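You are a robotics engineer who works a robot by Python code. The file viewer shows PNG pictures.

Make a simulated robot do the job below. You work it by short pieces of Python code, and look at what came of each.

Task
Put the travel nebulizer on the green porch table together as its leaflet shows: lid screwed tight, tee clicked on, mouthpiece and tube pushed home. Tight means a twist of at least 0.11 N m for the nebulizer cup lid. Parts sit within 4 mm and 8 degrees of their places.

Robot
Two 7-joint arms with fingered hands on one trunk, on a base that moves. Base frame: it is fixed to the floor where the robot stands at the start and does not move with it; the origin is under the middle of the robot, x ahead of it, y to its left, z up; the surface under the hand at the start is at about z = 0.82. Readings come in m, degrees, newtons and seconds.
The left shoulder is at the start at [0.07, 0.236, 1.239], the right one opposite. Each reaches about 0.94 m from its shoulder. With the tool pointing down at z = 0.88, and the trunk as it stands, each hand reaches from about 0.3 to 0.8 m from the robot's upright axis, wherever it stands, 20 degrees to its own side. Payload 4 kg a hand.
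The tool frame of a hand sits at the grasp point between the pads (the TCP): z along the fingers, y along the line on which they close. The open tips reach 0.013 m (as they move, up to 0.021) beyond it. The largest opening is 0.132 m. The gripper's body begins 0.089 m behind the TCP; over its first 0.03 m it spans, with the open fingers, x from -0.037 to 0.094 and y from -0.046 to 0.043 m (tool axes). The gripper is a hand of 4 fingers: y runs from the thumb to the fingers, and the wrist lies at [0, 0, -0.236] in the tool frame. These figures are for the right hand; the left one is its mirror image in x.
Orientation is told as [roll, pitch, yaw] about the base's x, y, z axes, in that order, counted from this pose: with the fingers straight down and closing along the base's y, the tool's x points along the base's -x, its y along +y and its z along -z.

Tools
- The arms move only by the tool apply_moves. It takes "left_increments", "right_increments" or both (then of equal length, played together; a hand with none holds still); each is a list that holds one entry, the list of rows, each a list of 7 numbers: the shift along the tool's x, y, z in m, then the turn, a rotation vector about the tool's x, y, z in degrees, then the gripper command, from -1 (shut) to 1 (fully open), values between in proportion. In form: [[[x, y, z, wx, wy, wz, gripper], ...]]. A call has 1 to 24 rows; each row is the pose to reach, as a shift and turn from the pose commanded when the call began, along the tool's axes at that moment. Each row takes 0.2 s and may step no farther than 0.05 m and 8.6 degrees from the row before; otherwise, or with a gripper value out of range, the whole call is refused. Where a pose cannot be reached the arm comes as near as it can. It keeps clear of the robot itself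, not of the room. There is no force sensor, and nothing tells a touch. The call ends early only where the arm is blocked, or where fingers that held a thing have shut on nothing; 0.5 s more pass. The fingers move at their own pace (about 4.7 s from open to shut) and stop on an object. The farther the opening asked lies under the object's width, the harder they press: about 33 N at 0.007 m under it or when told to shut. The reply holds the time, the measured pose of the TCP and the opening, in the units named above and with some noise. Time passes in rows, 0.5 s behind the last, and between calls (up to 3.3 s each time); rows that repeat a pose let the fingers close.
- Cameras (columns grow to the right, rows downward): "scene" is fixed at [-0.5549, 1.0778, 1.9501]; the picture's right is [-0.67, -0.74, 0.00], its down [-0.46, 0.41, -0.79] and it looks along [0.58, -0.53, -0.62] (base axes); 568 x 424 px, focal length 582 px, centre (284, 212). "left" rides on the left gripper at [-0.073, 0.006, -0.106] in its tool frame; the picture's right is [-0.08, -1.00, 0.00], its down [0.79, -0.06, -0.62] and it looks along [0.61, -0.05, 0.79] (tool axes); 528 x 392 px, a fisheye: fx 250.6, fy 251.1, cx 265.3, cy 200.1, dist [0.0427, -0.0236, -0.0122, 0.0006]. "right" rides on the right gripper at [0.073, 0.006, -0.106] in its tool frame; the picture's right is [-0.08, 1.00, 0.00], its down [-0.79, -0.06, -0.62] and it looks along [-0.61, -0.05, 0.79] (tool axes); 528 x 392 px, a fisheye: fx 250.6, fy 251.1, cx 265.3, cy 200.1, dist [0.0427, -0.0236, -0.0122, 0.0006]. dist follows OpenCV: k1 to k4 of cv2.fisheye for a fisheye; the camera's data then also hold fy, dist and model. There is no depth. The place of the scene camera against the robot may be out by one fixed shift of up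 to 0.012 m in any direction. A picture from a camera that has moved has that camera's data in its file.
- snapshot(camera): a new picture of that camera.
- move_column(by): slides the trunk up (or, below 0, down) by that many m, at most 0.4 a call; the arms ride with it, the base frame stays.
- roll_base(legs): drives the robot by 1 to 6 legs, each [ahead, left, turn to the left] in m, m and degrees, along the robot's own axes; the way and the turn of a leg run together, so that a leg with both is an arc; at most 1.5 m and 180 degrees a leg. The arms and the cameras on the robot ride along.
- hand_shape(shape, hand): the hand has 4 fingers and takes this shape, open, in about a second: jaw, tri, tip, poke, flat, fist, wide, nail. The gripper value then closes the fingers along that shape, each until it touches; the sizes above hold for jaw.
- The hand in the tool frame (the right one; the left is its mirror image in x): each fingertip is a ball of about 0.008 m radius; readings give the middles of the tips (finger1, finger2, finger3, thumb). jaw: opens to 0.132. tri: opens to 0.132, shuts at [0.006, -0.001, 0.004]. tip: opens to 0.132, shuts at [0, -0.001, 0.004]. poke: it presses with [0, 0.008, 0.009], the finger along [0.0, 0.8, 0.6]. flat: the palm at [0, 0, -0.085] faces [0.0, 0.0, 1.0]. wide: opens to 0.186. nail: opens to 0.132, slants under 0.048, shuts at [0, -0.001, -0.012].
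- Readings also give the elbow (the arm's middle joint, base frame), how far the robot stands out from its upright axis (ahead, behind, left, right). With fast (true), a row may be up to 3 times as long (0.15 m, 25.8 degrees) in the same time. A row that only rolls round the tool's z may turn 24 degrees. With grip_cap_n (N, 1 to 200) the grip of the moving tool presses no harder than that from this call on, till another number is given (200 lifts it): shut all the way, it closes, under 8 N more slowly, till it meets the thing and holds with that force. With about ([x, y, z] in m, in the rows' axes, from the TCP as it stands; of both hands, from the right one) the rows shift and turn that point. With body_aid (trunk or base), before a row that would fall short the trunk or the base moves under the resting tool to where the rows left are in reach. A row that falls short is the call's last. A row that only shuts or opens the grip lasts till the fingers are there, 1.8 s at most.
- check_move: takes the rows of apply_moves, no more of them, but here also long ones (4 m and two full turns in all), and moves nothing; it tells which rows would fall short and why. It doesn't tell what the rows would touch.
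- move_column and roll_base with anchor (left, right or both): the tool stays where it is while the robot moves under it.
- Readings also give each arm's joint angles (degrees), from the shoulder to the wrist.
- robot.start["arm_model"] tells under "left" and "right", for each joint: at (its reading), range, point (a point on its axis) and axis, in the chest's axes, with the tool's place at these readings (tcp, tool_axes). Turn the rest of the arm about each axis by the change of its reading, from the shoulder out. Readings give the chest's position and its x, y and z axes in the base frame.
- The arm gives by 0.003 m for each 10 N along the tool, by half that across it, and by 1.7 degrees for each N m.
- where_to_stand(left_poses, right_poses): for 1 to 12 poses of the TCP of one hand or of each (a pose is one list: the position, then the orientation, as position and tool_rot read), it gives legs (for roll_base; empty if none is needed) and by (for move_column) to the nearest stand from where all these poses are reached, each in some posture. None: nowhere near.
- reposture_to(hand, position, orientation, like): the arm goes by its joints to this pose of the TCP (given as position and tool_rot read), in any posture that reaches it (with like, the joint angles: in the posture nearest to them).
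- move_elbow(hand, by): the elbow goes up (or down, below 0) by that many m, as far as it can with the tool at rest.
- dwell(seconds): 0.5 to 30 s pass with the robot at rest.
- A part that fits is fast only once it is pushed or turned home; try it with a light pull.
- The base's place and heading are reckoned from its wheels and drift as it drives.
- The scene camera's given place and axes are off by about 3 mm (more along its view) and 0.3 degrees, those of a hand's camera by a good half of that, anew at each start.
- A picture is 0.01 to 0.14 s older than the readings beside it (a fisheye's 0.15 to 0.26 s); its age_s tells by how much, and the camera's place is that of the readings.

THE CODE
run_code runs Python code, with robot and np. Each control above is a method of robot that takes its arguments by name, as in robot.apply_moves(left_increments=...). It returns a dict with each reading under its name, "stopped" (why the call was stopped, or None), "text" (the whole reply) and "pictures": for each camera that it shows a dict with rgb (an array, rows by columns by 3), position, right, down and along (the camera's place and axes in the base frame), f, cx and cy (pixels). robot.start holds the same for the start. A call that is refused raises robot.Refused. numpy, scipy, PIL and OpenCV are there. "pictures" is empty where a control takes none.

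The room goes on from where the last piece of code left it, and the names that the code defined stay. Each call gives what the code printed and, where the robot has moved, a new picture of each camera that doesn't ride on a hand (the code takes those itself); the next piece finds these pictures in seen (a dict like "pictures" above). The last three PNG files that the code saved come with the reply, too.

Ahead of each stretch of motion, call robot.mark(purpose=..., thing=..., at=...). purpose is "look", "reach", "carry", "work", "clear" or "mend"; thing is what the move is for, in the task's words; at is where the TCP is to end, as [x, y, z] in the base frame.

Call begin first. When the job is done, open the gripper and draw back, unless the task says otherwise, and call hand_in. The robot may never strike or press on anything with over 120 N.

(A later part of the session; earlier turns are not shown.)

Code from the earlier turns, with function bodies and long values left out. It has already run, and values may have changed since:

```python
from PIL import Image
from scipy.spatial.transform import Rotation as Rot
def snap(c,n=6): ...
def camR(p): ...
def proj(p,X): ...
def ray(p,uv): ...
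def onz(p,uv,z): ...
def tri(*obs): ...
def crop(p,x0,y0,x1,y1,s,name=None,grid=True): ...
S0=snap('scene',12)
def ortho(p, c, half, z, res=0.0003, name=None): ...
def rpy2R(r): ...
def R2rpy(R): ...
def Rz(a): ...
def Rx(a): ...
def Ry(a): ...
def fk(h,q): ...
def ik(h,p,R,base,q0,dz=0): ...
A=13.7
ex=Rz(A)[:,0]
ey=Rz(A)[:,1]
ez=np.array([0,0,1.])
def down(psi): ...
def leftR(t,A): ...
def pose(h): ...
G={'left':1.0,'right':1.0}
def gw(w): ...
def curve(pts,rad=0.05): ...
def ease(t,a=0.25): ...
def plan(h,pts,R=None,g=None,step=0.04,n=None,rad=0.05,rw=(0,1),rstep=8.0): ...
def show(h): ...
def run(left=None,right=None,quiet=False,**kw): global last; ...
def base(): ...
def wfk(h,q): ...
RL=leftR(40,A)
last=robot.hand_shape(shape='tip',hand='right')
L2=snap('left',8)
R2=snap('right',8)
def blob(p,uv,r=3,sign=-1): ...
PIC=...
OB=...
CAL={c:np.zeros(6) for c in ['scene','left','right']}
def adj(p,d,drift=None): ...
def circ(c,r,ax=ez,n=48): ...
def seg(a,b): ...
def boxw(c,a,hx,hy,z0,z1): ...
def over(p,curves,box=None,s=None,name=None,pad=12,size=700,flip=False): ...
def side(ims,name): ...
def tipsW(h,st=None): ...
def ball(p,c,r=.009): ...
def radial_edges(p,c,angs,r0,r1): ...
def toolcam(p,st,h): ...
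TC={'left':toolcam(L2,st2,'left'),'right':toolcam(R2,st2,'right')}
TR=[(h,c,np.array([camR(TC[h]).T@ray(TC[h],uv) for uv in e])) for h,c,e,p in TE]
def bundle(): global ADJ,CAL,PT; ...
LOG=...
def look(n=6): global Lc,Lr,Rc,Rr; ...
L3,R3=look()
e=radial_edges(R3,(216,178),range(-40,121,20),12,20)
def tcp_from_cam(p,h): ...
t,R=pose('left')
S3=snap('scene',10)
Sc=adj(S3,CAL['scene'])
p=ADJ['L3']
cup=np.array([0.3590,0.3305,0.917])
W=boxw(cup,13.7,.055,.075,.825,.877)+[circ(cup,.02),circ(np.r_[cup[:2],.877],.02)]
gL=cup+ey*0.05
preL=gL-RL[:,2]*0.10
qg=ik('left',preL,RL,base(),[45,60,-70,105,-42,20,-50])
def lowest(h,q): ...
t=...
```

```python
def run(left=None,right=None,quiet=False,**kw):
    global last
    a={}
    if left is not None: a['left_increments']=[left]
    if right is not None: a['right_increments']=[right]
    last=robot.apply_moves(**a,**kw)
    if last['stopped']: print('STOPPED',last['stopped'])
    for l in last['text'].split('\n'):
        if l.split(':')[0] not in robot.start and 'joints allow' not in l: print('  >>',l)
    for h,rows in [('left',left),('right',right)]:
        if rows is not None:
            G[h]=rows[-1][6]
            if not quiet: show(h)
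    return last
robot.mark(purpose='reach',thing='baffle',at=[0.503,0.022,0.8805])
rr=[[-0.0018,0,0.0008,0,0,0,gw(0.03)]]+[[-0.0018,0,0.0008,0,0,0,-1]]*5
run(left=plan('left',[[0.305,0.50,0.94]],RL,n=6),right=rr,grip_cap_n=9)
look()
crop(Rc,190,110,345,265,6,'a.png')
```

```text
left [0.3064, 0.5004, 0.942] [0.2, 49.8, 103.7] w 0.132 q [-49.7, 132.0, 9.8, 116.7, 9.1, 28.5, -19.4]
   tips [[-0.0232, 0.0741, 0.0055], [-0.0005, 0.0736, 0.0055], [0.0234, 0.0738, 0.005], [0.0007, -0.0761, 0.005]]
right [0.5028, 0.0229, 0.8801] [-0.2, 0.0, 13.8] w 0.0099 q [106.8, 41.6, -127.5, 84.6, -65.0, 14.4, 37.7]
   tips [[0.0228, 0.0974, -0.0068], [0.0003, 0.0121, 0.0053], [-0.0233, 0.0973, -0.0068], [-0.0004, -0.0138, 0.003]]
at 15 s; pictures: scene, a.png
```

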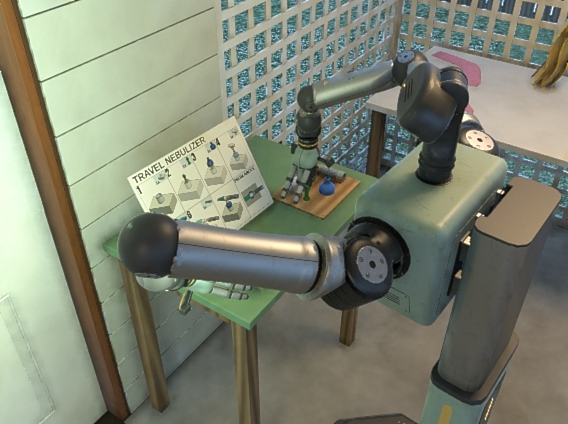

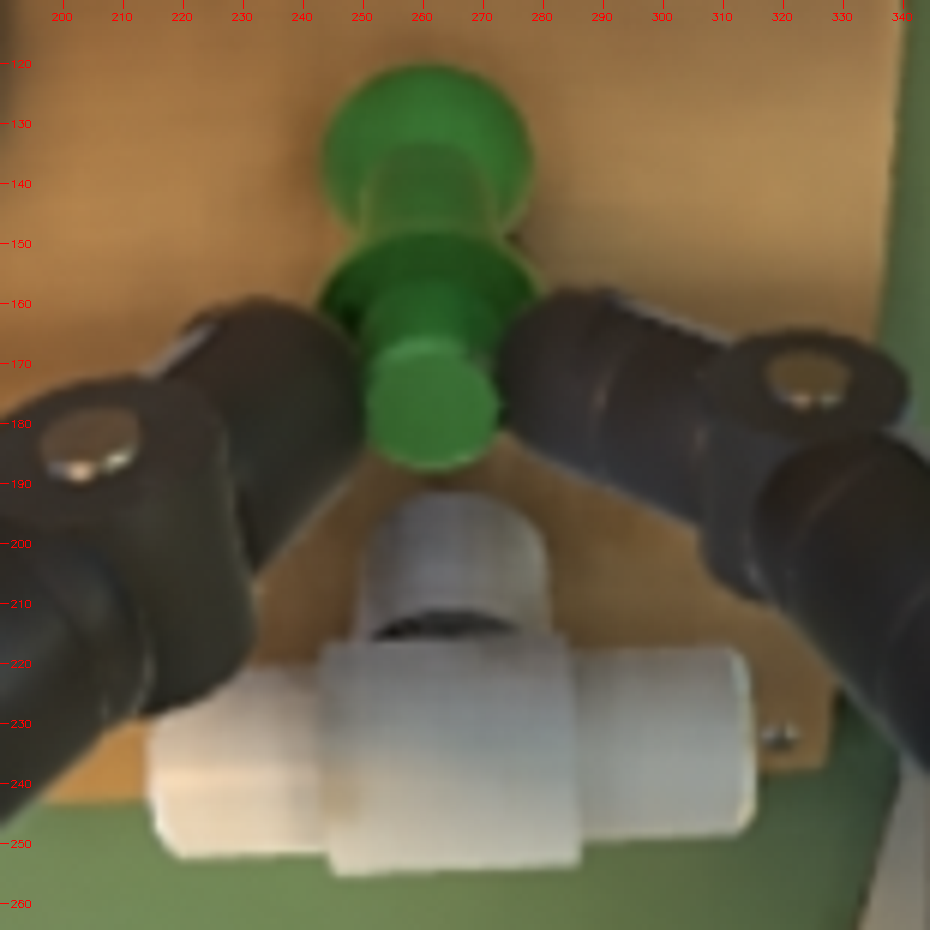

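```python
Rg=Rc; stg=last
preL=gL-RL[:,2]*0.125
qg=ik('left',preL,RL,base(),[45,60,-70,105,-42,20,-50]); print(qg,preL)
path=[lowest('left',np.array(last['left_joint angles'])*(1-t)+qg[0]*t) for t in np.linspace(0,1,9)]
for p in path: print(*p)
assert min(p[1] for p in path)>0.85 and max(p[0][0] for p in path)<0.37
robot.mark(purpose='mend',thing='compressor',at=preL.tolist())
try:
    last=robot.reposture_to(hand='left',position=preL.tolist(),orientation=R2rpy(RL).tolist(),like=qg[0].tolist())
    print(last['text'])
except robot.Refused as e: print('refused',e)
look(); crop(Lc,0,0,528,392,2,'b.png')
```

```text
(array([ 66.,  66., -77., 112., -47.,  20., -38.]), np.float64(0.0), array([0.01, 0.83, 1.18])) [0.3245 0.4721 0.9353]
[0.3035 0.4985 0.9417] 0.909
[0.3155 0.5944 0.9588] 0.921
[0.3093 0.6601 0.9664] 0.926
[0.2994 0.6898 0.9601] 0.921
[0.2968 0.6837 0.9451] 0.908
[0.3041 0.6476 0.9307] 0.897
[0.3162 0.5921 0.9239] 0.893
[0.3255 0.5307 0.9257] 0.894
[0.3278 0.4784 0.9318] 0.899
time_s: 20.4
left_position: [0.3242, 0.4724, 0.9348]
left_tool_rot: [-0.1, 49.8, 103.7]
left_gripper_width: 0.132
left_shape: jaw
left_fingertips: [[-0.0232, 0.0741, 0.0055], [-0.0005, 0.0736, 0.0055], [0.0234, 0.0738, 0.005], [0.0007, -0.0761, 0.005]]
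left_joint angles: [63.0, 65.7, -72.9, 113.2, -48.7, 19.4, -37.9]
left_elbow: [0.0018, 0.8295, 1.1726]
right_position: [0.5026, 0.0229, 0.8803]
right_tool_rot: [-0.2, 0.0, 13.8]
right_gripper_width: 0.0097
right_shape: tip
right_fingertips: [[0.0226, 0.0776, 0.0033], [0.0003, 0.0121, 0.0053], [-0.0231, 0.0781, 0.004], [0.0003, -0.0133, 0.0022]]
right_joint angles: [106.8, 41.6, -127.5, 84.7, -65.0, 14.4, 37.7]
right_elbow: [0.279, -0.125, 1.3004]
trunk travel left (down, up): [-0.718, 0.222]
robot x, y, heading: [-0.1302, 0.2597, 9.4]
stands out: [0.641, 0.288, 0.616, 0.531]
chest position: [-0.1265, 0.2614, 1.238]
chest axes: [[0.9866, 0.1633, -0.0035], [-0.1633, 0.9866, -0.0002], [0.0034, 0.0008, 1.0]]
at 20 s; pictures: scene, b.png
```

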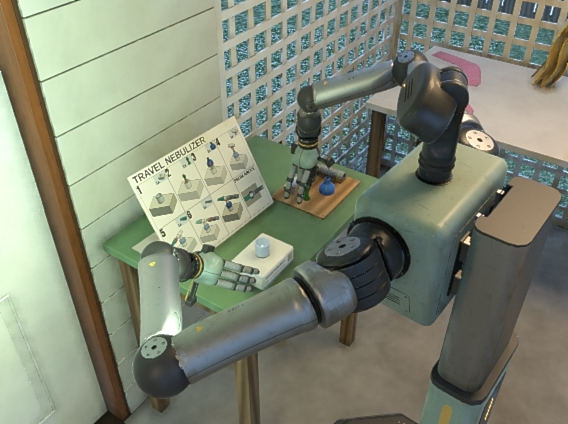

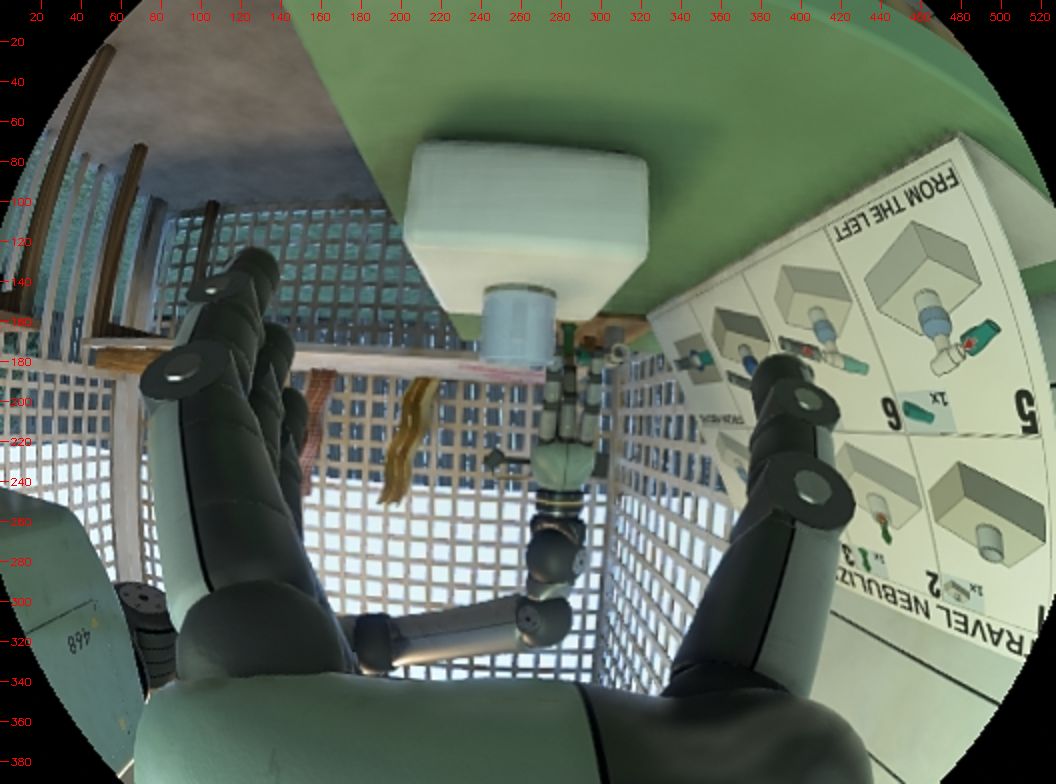

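```python
S4=snap('scene',10); Sc=adj(S4,CAL['scene']); L4=Lr
side([crop(L4,190,60,335,195,6),crop(S4,225,220,305,285,10)],'a.png')
W=boxw(cup,13.7,.055,.075,.825,.877)+[circ(cup,.02),circ(np.r_[cup[:2],.877],.02)]
side([over(Lc,W),over(Sc,W)],'b.png')
a=crop(L4,400,60,528,310,4,grid=False); Image.fromarray(a[::-1,::-1]).save('c.png')
```

```text
at 20 s; pictures: a.png, b.png, c.png
```

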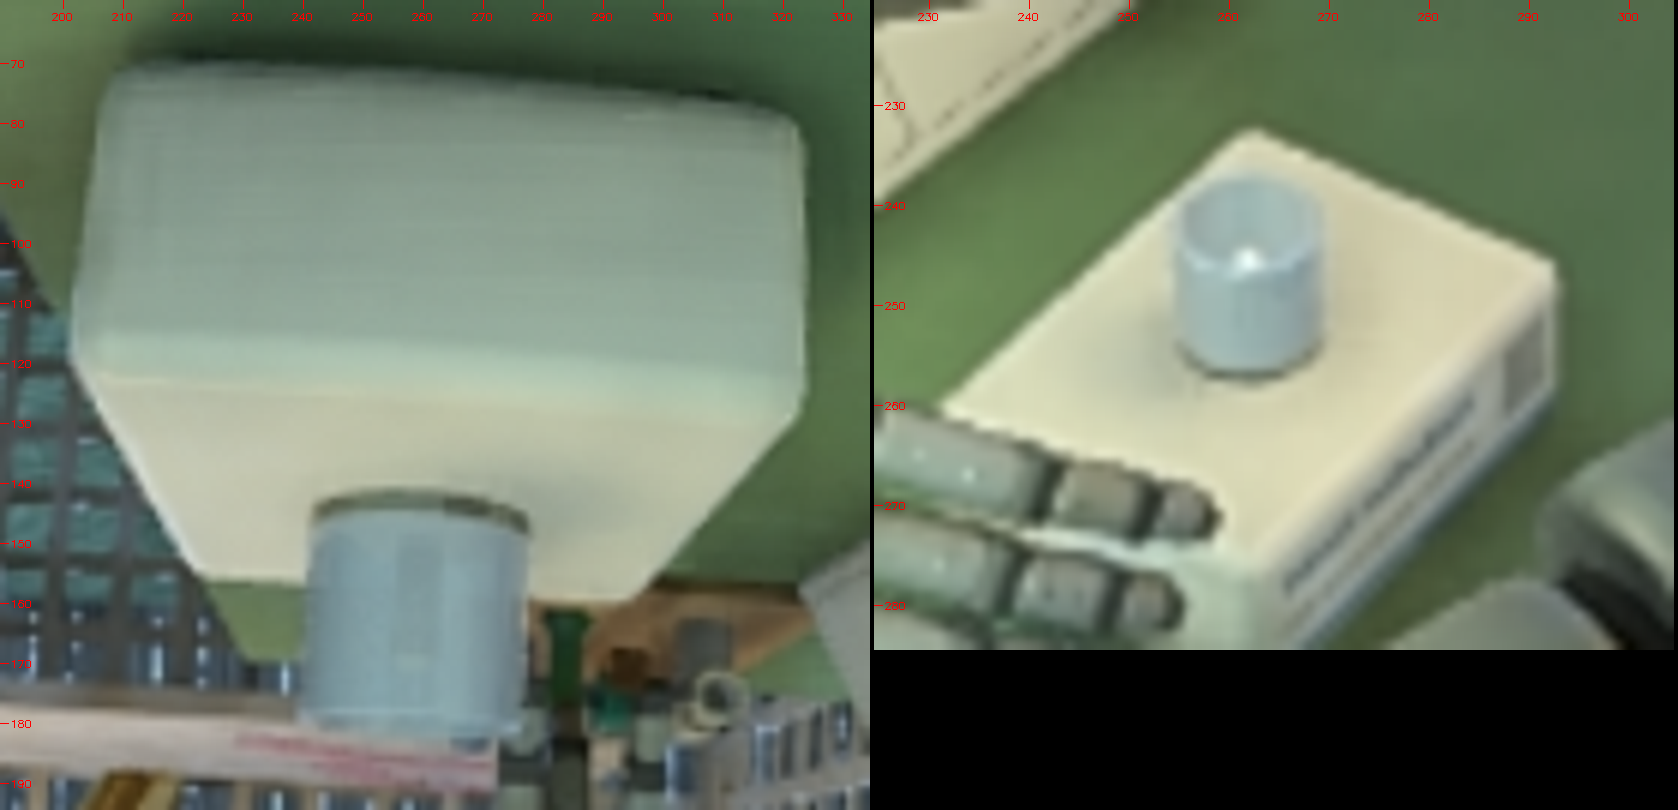

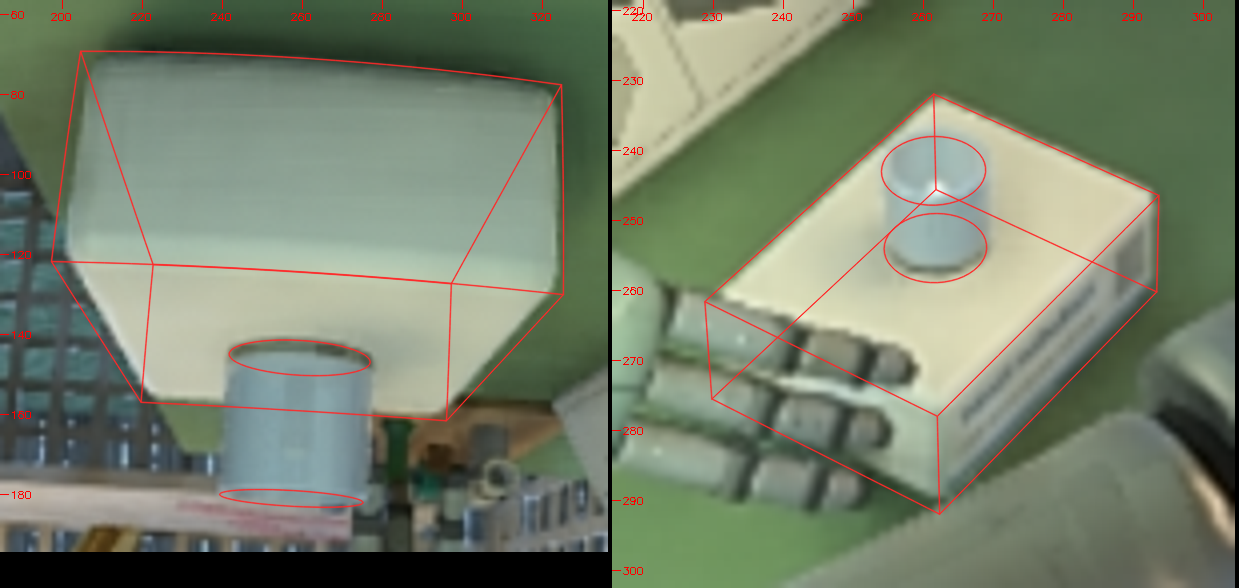

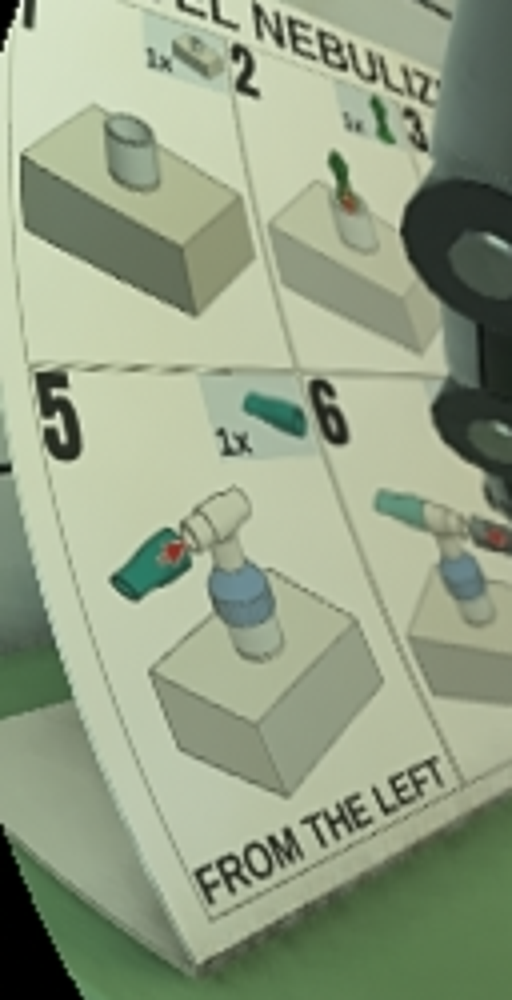

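```python
cup=np.array([0.3603,0.3298,0.917]); gL=cup+ey*0.049-ex*0.0008; gL[2]=0.8545
ll=plan('left',[gL],RL,n=11); ll+= [ll[-1]]+[ll[-1][:6]+[gw(0.097)]]*8
tgt=np.r_[cup[:2],0.99]
rr=plan('right',[[0.5027,0.0229,0.995],tgt+[0,0,0.005]],down(A-50),n=20,rad=0.07,rw=(0.2,1))
robot.mark(purpose='carry',thing='baffle',at=tgt.tolist())
run(left=ll,right=rr)
look(); crop(Lc,0,0,528,392,2,'b.png');crop(Rc,0,0,528,392,2,'c.png')
```

```text
left [0.3485, 0.3771, 0.8539] [0.2, 50.0, 103.8] w 0.125 q [58.3, 50.0, -79.1, 105.9, -41.6, 8.0, -39.3]
   tips [[-0.0227, 0.0637, 0.0059], [-0.0005, 0.0712, 0.0047], [0.0235, 0.0638, 0.0058], [-0.0002, -0.0706, 0.0041]]
right [0.3614, 0.3332, 0.9976] [0.3, 0.1, -36.1] w 0.0096 q [115.5, 11.1, -109.7, 99.3, -71.3, 22.1, 133.0]
   tips [[0.0226, 0.0776, 0.0033], [0.0003, 0.0121, 0.0053], [-0.0231, 0.0781, 0.004], [0.0003, -0.0133, 0.0022]]
at 25 s; pictures: scene, b.png, c.png
```

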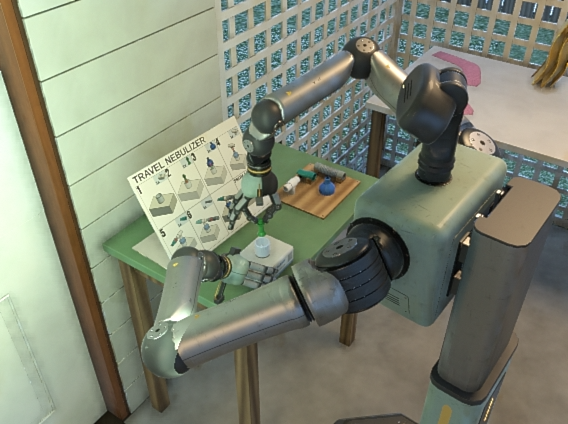

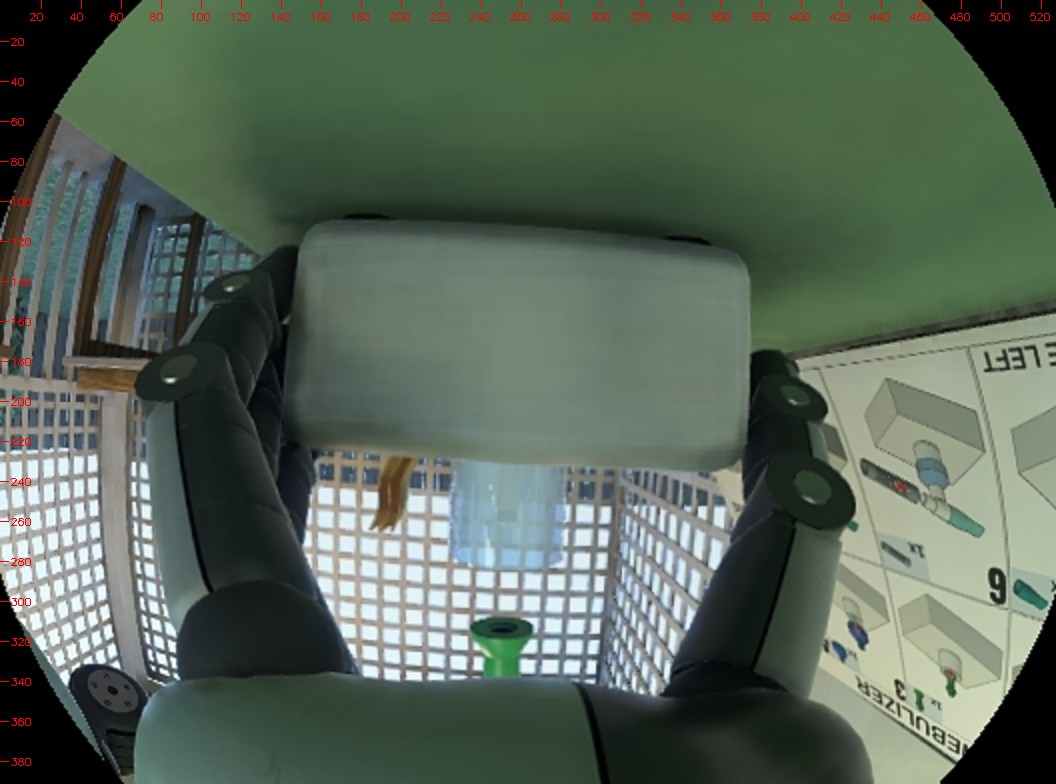

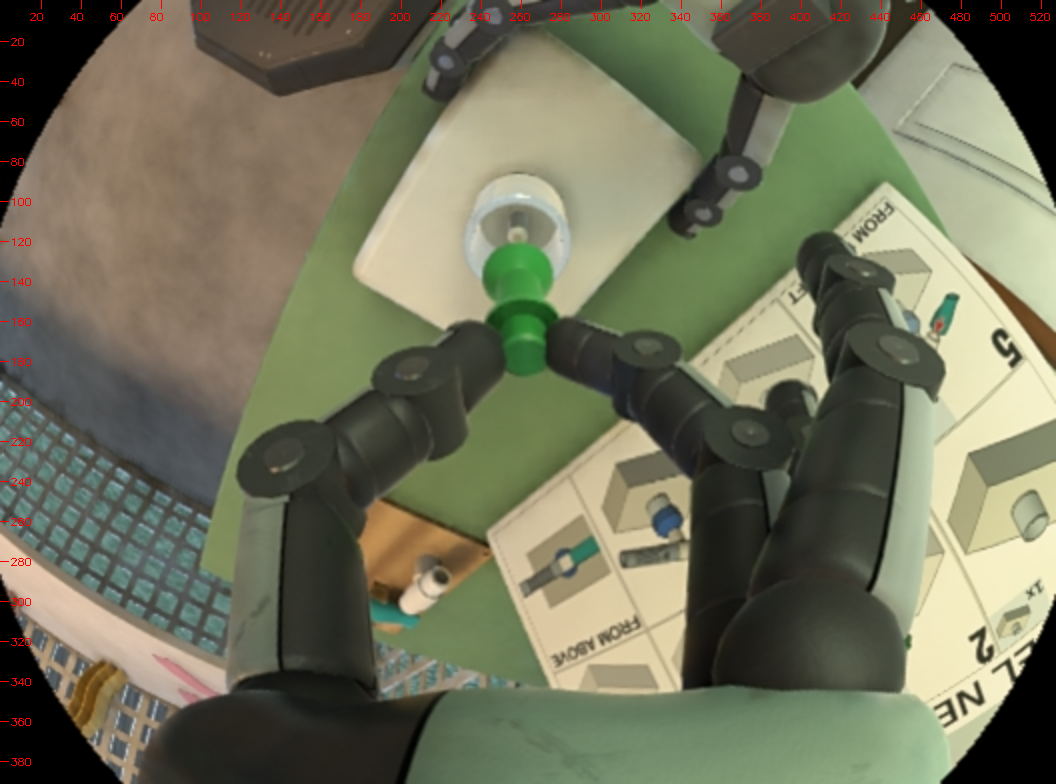

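```python
robot.mark(purpose='reach',thing='compressor',at=gL.tolist())
run(left=[[0,0,0,0,0,0,-1]]*2,grip_cap_n=30); show('right')
L5,R5=look(); st5=last
side([crop(L5,210,220,300,345,7),crop(R5,215,75,305,200,7)],'a.png'); crop(Rc,150,0,400,200,4,'b.png')
```

```text
left [0.3484, 0.3766, 0.8534] [1.0, 50.1, 103.8] w 0.1161 q [58.6, 49.7, -79.2, 105.2, -42.2, 8.9, -39.4]
   tips [[-0.023, 0.0619, 0.0051], [0.0001, 0.0659, 0.0068], [0.0229, 0.0623, 0.006], [-0.0007, -0.0618, 0.0052]]
right [0.3615, 0.333, 0.9975] [0.3, 0.1, -36.1] w 0.0096 q [115.5, 11.1, -109.7, 99.4, -71.3, 22.0, 133.0]
   tips [[0.0226, 0.0776, 0.0033], [0.0003, 0.0121, 0.0053], [-0.0231, 0.0781, 0.004], [0.0003, -0.0133, 0.0022]]
at 26 s; pictures: scene, a.png, b.png
```

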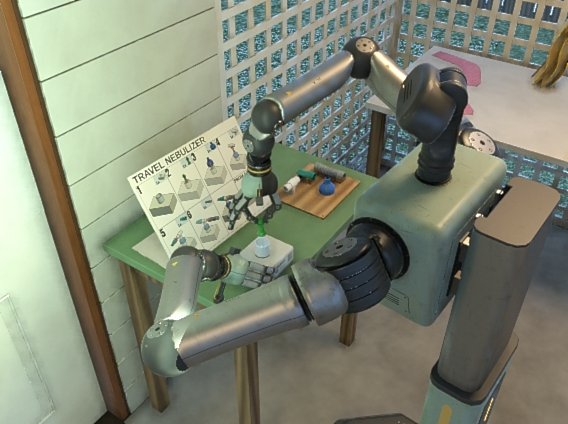

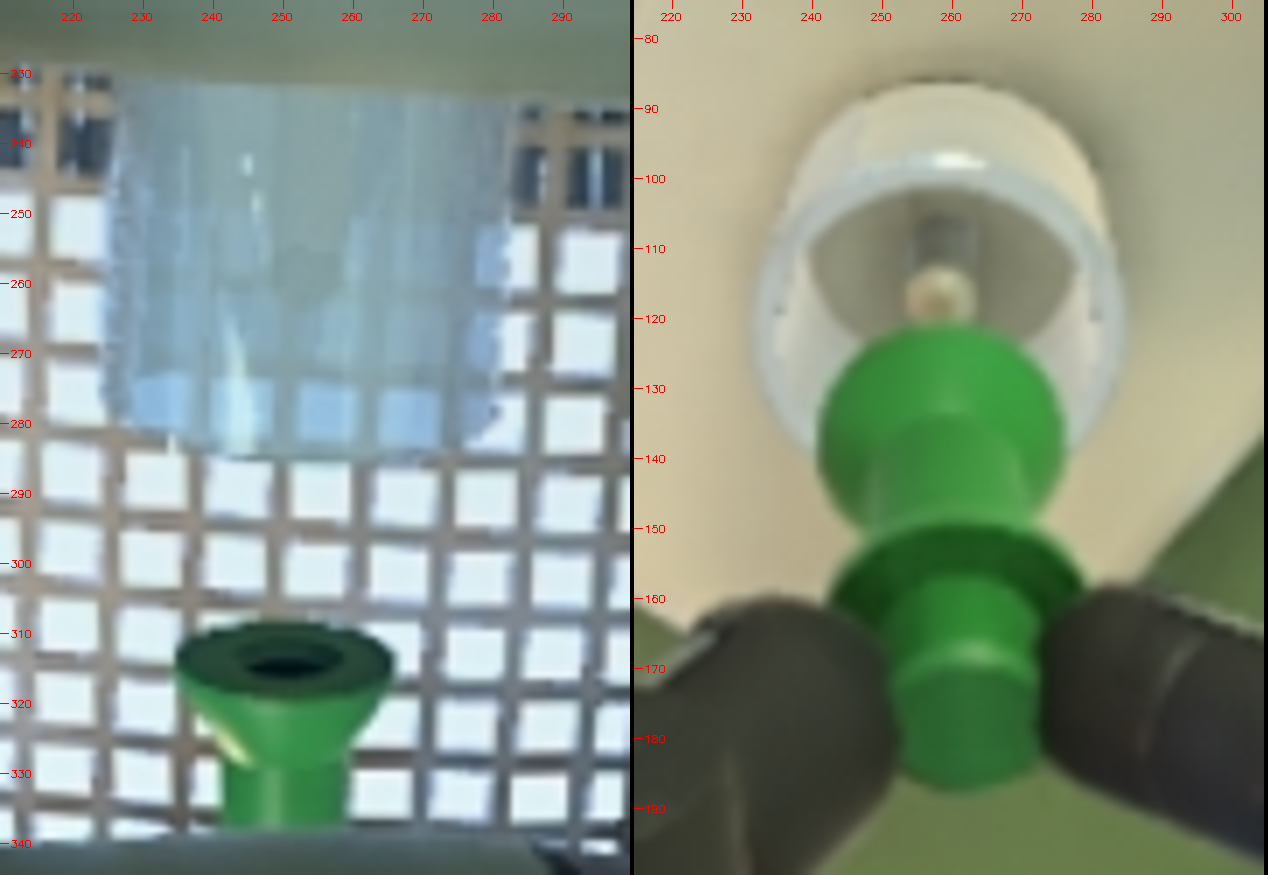

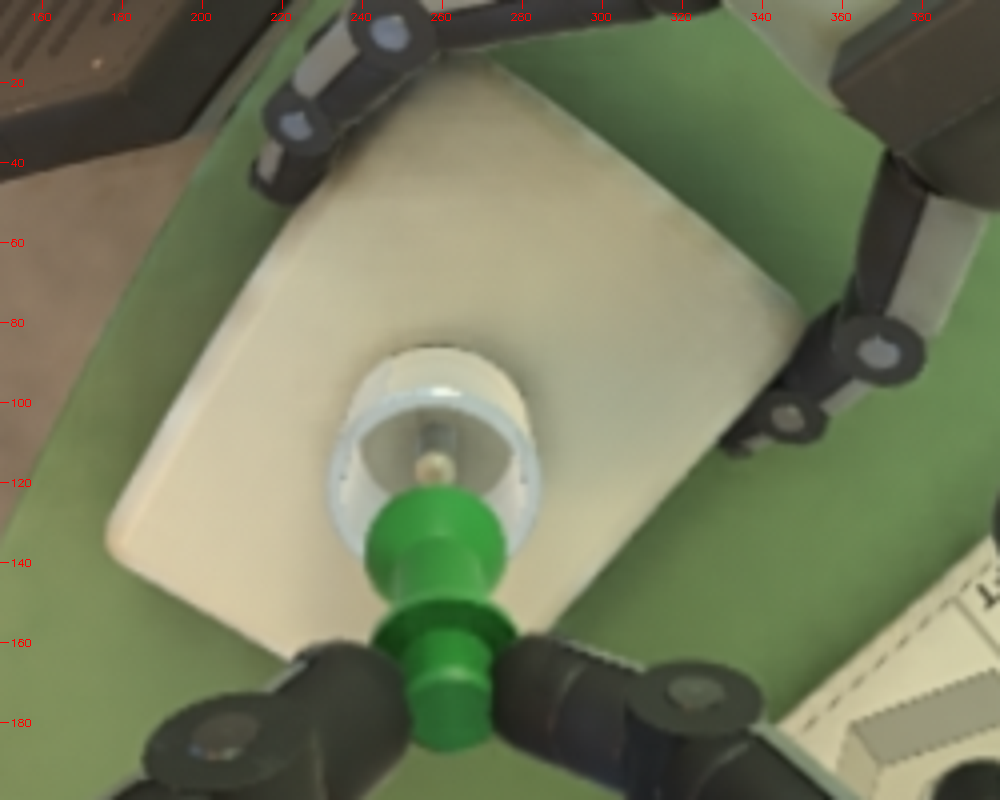

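```python
PIC['L5']=(L5,'left',1); PIC['R5']=(R5,'right',1)
OB['jet2']={'L5':(253.8,262.3),'R5':(258.4,117.2)}
OB['cup2']={'L5':(252.6,278.3),'R5':(258.4,120.8),'S':(261.9,242.2)}
OB['bafbase']={'L5':(250.5,313.7),'R5':(258.6,137)}
OB['leafR']['R5']=(243.3,265); OB['leafL']['R5']=(443.3,90.3)
bundle()
def tool2w(h,v): t,R=pose(h); return t+R@np.array(v)
def w2tool(h,p): t,R=pose(h); return R.T@(np.array(p)-t)
print('base in tool',w2tool('right',PT['bafbase']))
kt=onz(ADJ['R5'],(261.7,177.7),PT['bafbase'][2]+.0505); print('knob',kt,w2tool('right',kt))
print(tcp_from_cam(R5,'right')[0])
W=[circ(PT['cup2'],.02),circ(PT['jet2'],.004),circ(PT['bafbase'],.0118),circ(np.r_[PT['cup2'][:2],.877],.02)]
side([over(ADJ[k],W) for k in ['L5','R5']],'a.png')
over(ADJ['R5'],boxw(PT['cup2'],13.7,.054,.074,.825,.874),name='b.png',size=1000)
```

```text
cal {'scene': array([-0.005 , -0.0006, -0.0008, -0.0002,  0.004 , -0.0038]), 'left': array([ 0.0016, -0.0009, -0.0021, -0.0011, -0.0001,  0.0033]), 'right': array([ 0.0015,  0.0019,  0.0037, -0.0056,  0.0013, -0.003 ])} drift [-0.0035  0.0045 -0.0035] r -3.068195813790394e-05 rms 0.7591665056317606
[array([-0.5, -0.4, -0.3, -0.4, -0.7, -0.6, -1.4, -1.4]), array([ 1.3,  1.3,  0.7,  0.8,  0.5,  0.5,  0.3, -0. ]), array([-1.4, -0.8, -0.2, -0.4, -0.2]), array([-1.7, -0.4, -0.3, -0.3,  0.1,  0.5,  0.7,  0.7,  0.3]), array([0.3, 0.1, 0.1, 0.1, 0.1, 0.4, 1. , 0.7]), array([-0.2, -0.3, -0.3, -0.4, -0.4, -0.3]), array([-0.2, -0.3, -0.3, -0.3, -0. , -0.2, -0.1]), array([-0.1, -0.1, -0.3, -0.1, -0. ,  0.1, -0.1, -0.5, -0.5]), array([0.8, 0.7, 0.3, 0.3, 0.2, 0.3, 0.4, 1.1, 1.6])]
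screw_tee [0.5858 0.0872 0.827 ] {}
screw_tube [ 0.46   -0.1737  0.828 ] {}
screw_nl [0.4068 0.044  0.8269] {}
screw_far [ 0.6384 -0.1307  0.8283] {}
lidtop [ 0.4897 -0.0584  0.8798] {}
baftop [0.5032 0.022  0.8772] {}
cuptop [0.3261 0.4073 0.9168] {}
jet [0.3265 0.4073 0.9048] {}
teeL [0.5527 0.0664 0.8624] {}
leafR [0.565  0.1075 0.8233] {}
leafL [0.4882 0.5222 0.8222] {'L0': (-0.5, -0.9)}
jet2 [0.3583 0.3289 0.9053] {}
cup2 [0.3577 0.33   0.917 ] {}
bafbase [0.3584 0.3297 0.9454] {}
base in tool [ 0.0004 -0.0048  0.0521]
knob [0.3599 0.3319 0.9959] [ 0.0007 -0.0018  0.0016]
[0.3607 0.3316 0.9957]
at 26 s; pictures: a.png, b.png
```

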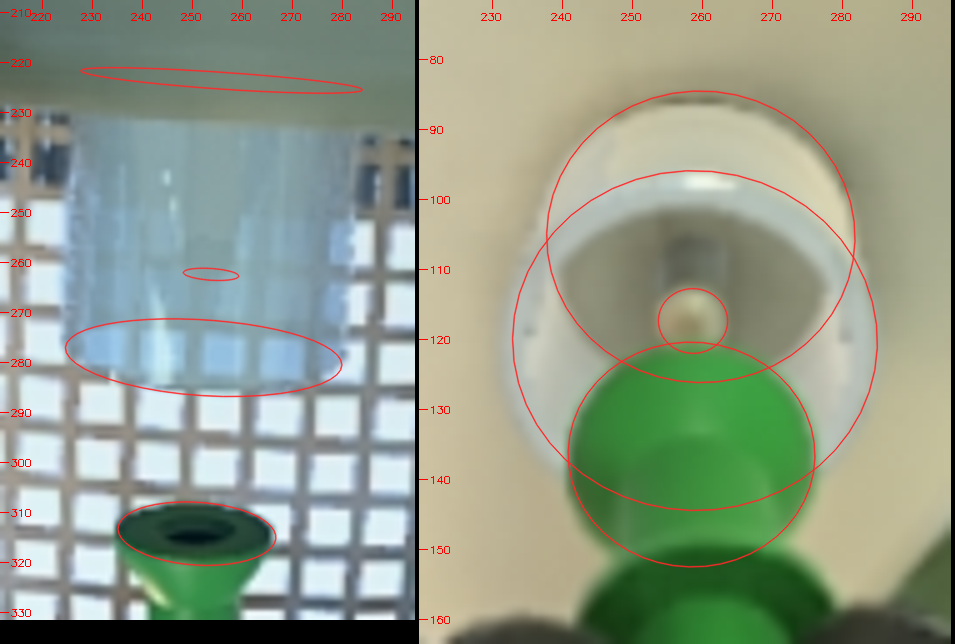

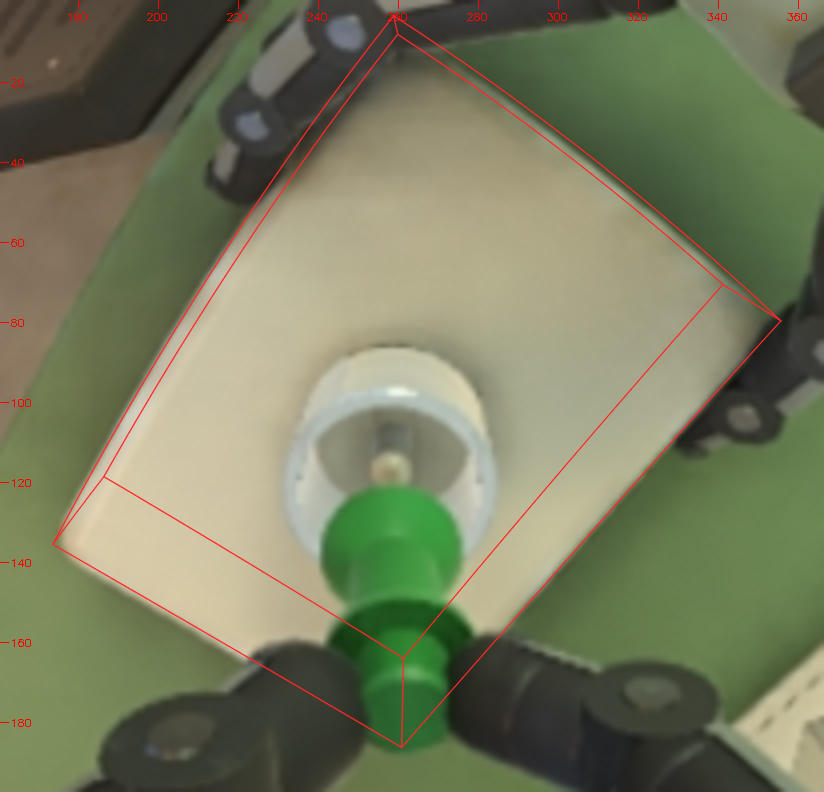

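```python
def rigid(h,P,Q,dR=np.eye(3)):
    t,R=pose(h); return np.array(Q)+dR@(t-np.array(P)),dR@R
def align(a,b,k=1):
    a=np.array(a)/np.linalg.norm(a); b=np.array(b)/np.linalg.norm(b); c=np.cross(a,b); return Rot.from_rotvec(k*c/np.linalg.norm(c)*np.arccos(a@b)).as_matrix()
cup=np.array([0.3580,0.3295,0.917])
t,R=rigid('right',PT['bafbase'],np.r_[cup[:2],0.909],align(kt-PT['bafbase'],ez,.85))
robot.mark(purpose='carry',thing='baffle',at=[0.359,0.331,0.932])
run(right=plan('right',[t],R,n=5))
look()
W=[circ(cup,.02),circ(PT['jet2'],.004),circ(np.r_[cup[:2],.909],.0118)]
side([over(Lc,W,pad=35),over(Rc,W,pad=35)],'a.png')
side([crop(Lc,210,220,300,345,7),crop(Rc,215,85,305,200,7)],'b.png')
```

```text
right [0.3585, 0.3296, 0.9608] [2.8, 0.1, -35.9] w 0.0096 q [112.3, 13.0, -111.6, 103.1, -67.0, 15.5, 135.2]
   tips [[0.0226, 0.0776, 0.0033], [0.0003, 0.0121, 0.0053], [-0.0231, 0.0781, 0.004], [0.0003, -0.0133, 0.0022]]
at 27 s; pictures: scene, a.png, b.png
```

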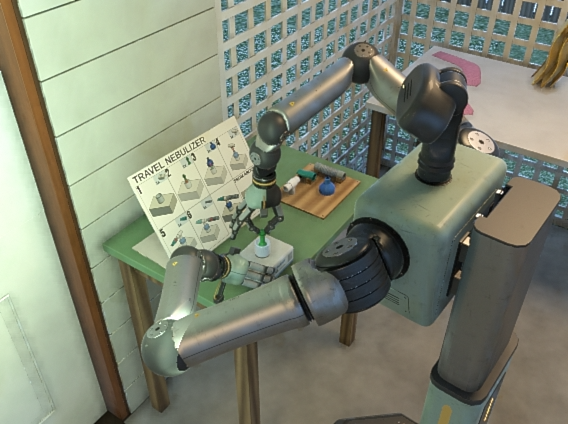

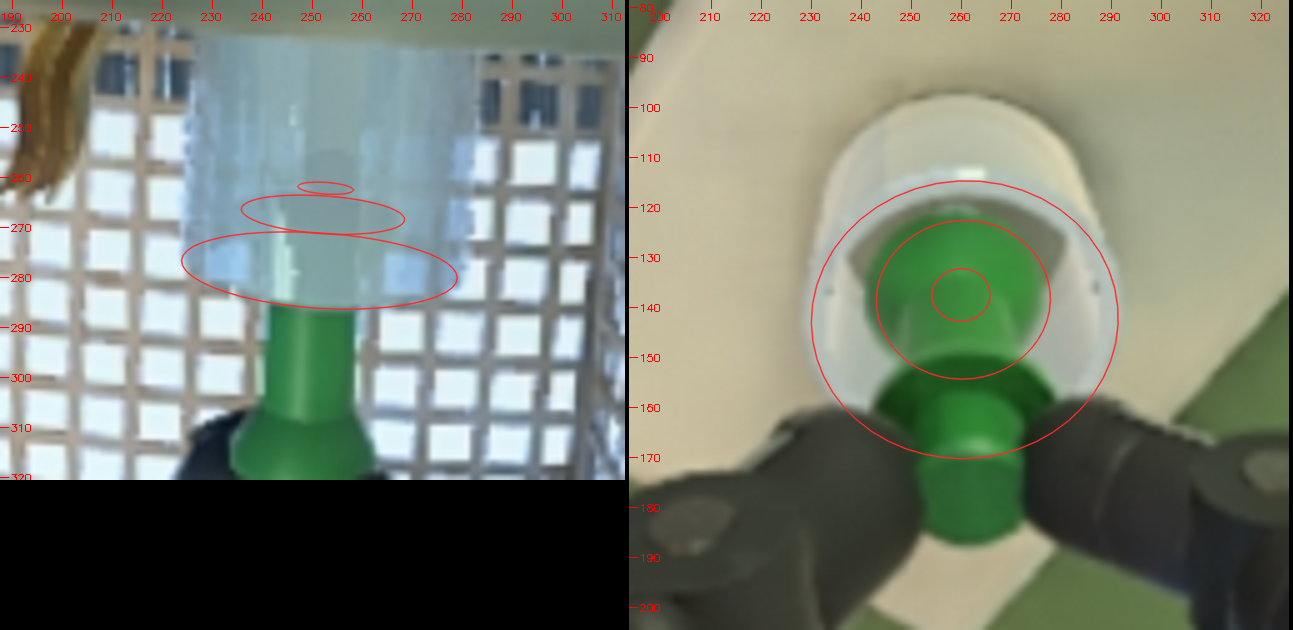

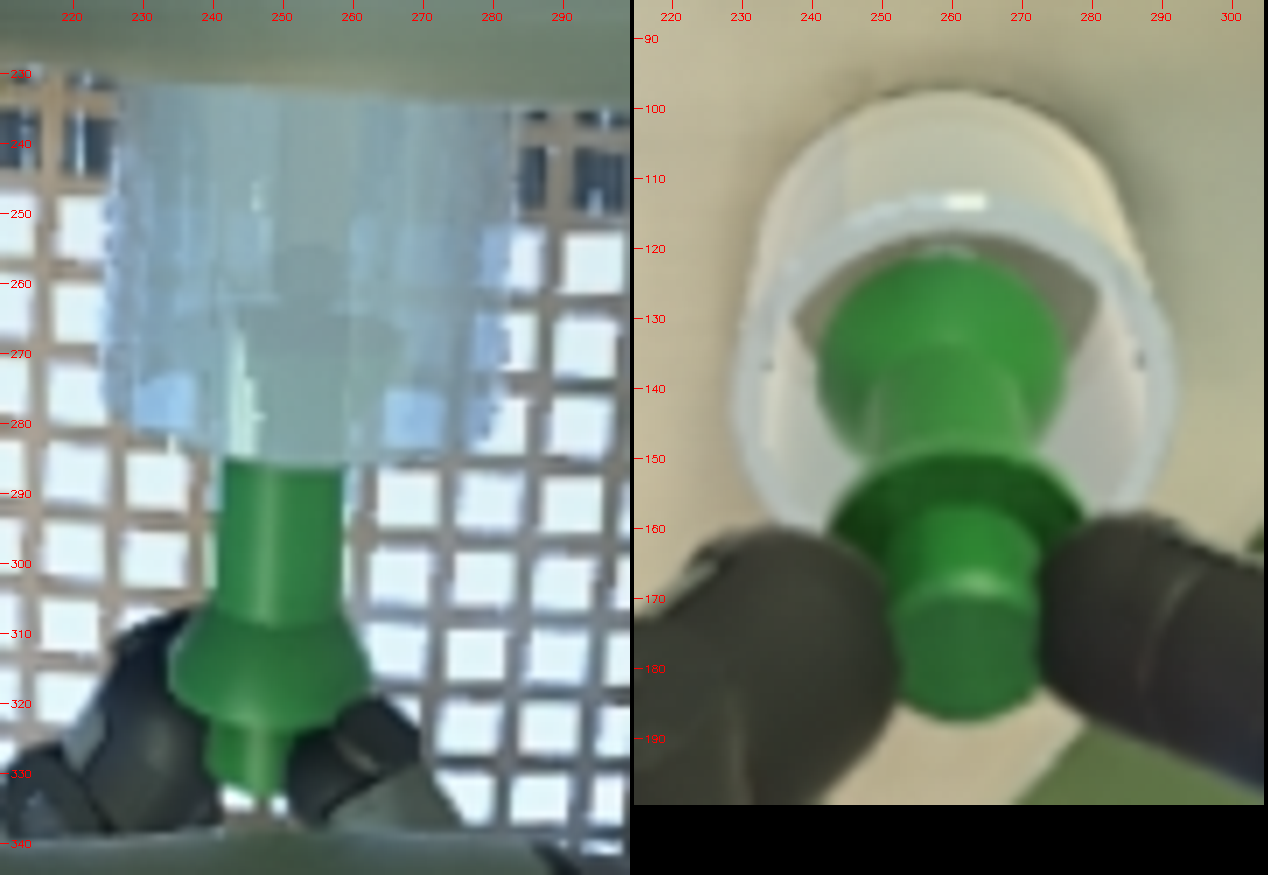

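```python
for z in [.878,.881,.884,.887]: print(z,proj(ADJ['R5'],circ(np.r_[PT['jet2'][:2],z],.004))[:,1].min())
t,R=pose('right'); d=0.0011*R[:,1]+0.0003*ex
robot.mark(purpose='carry',thing='baffle',at=(t+d-ez*.0275).tolist())
run(right=plan('right',[t+d-ez*.002,t+d-ez*.0275],None,n=8,rad=.001))
look()
side([crop(Lc,205,220,300,345,7),crop(Rc,215,105,305,215,7)],'b.png')
```

```text
0.878 103.13405373907874
0.881 104.07521713844419
0.884 105.0400676262092
0.887 106.02948196033695
right [0.3596, 0.3289, 0.9334] [2.9, 0.3, -35.9] w 0.0096 q [109.2, 12.7, -112.9, 102.4, -65.6, 12.4, 134.7]
   tips [[0.0226, 0.0776, 0.0033], [0.0003, 0.0121, 0.0053], [-0.0231, 0.0781, 0.004], [0.0003, -0.0133, 0.0022]]
at 29 s; pictures: scene, b.png
```

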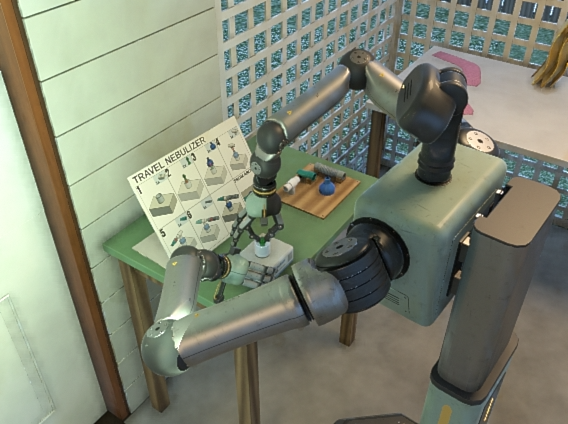

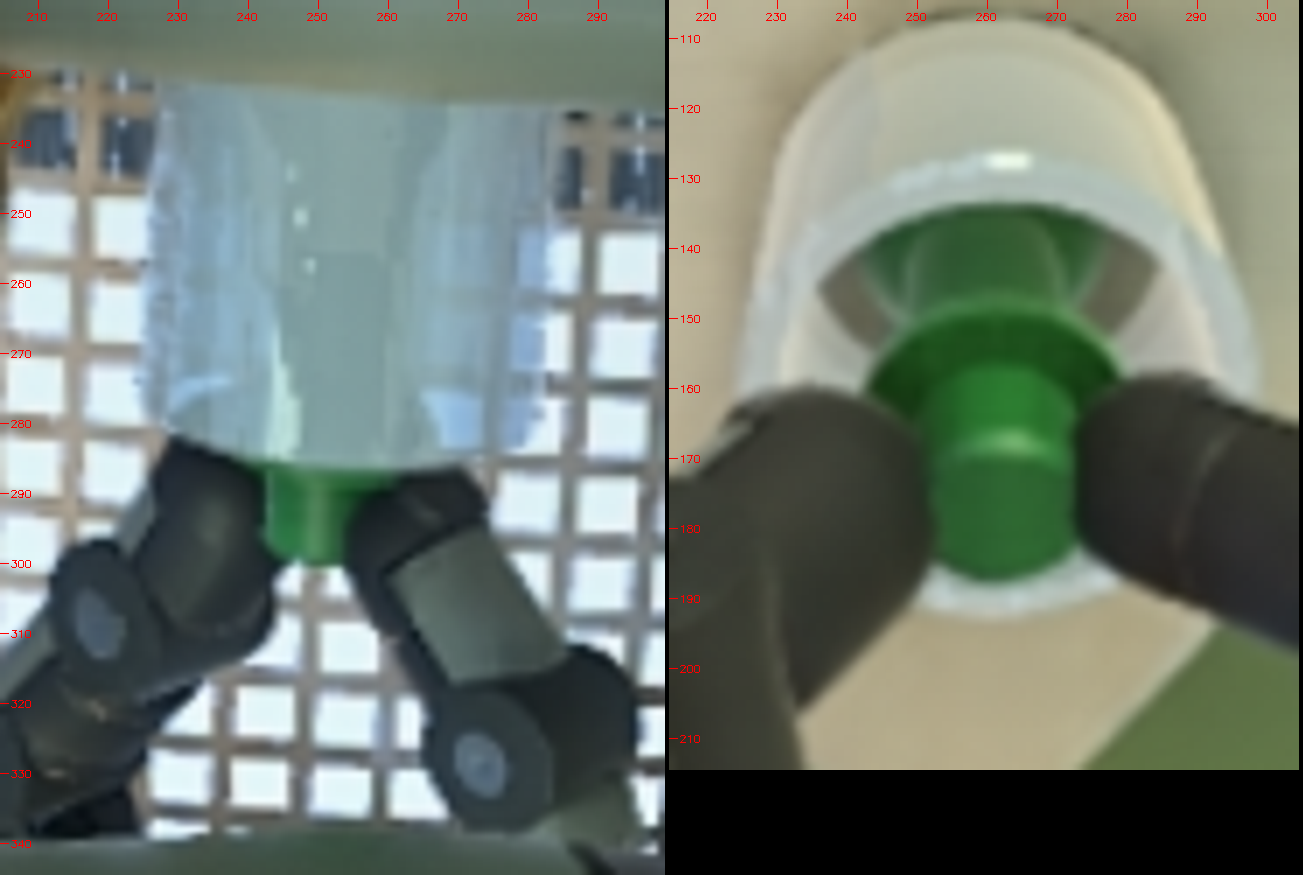

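```python
def camtcp(h='right'):
    return tcp_from_cam(robot.snapshot(camera=h)['pictures'][h],h)
c0=camtcp()[0]
t,R=pose('right')
robot.mark(purpose='work',thing='baffle',at=(t-ez*.0025).tolist())
run(right=plan('right',[t-ez*.0025],None,n=2))
print(camtcp()[0]-c0)
look()
side([crop(Lc,205,220,300,345,7),crop(Rc,215,105,305,215,7)],'b.png')
# lid model
lt=PT['lidtop']
W=[circ(lt,.0085),circ(np.r_[lt[:2],.862],.0095),circ(np.r_[lt[:2],.862],.012),circ(np.r_[lt[:2],.845],.025),circ(np.r_[lt[:2],.827],.025)]
side([over(ADJ[k],W,size=500,pad=6) for k in ['R3','R2','L0','S']],'a.png')
```

```text
right [0.3586, 0.3294, 0.9322] [3.0, 0.2, -36.0] w 0.0097 q [109.2, 12.7, -112.9, 102.6, -65.6, 12.1, 134.9]
   tips [[0.0226, 0.0776, 0.0033], [0.0003, 0.0121, 0.0053], [-0.0231, 0.0781, 0.004], [0.0003, -0.0133, 0.0022]]
[-0.0006 -0.0001 -0.0004]
at 30 s; pictures: scene, b.png, a.png
```

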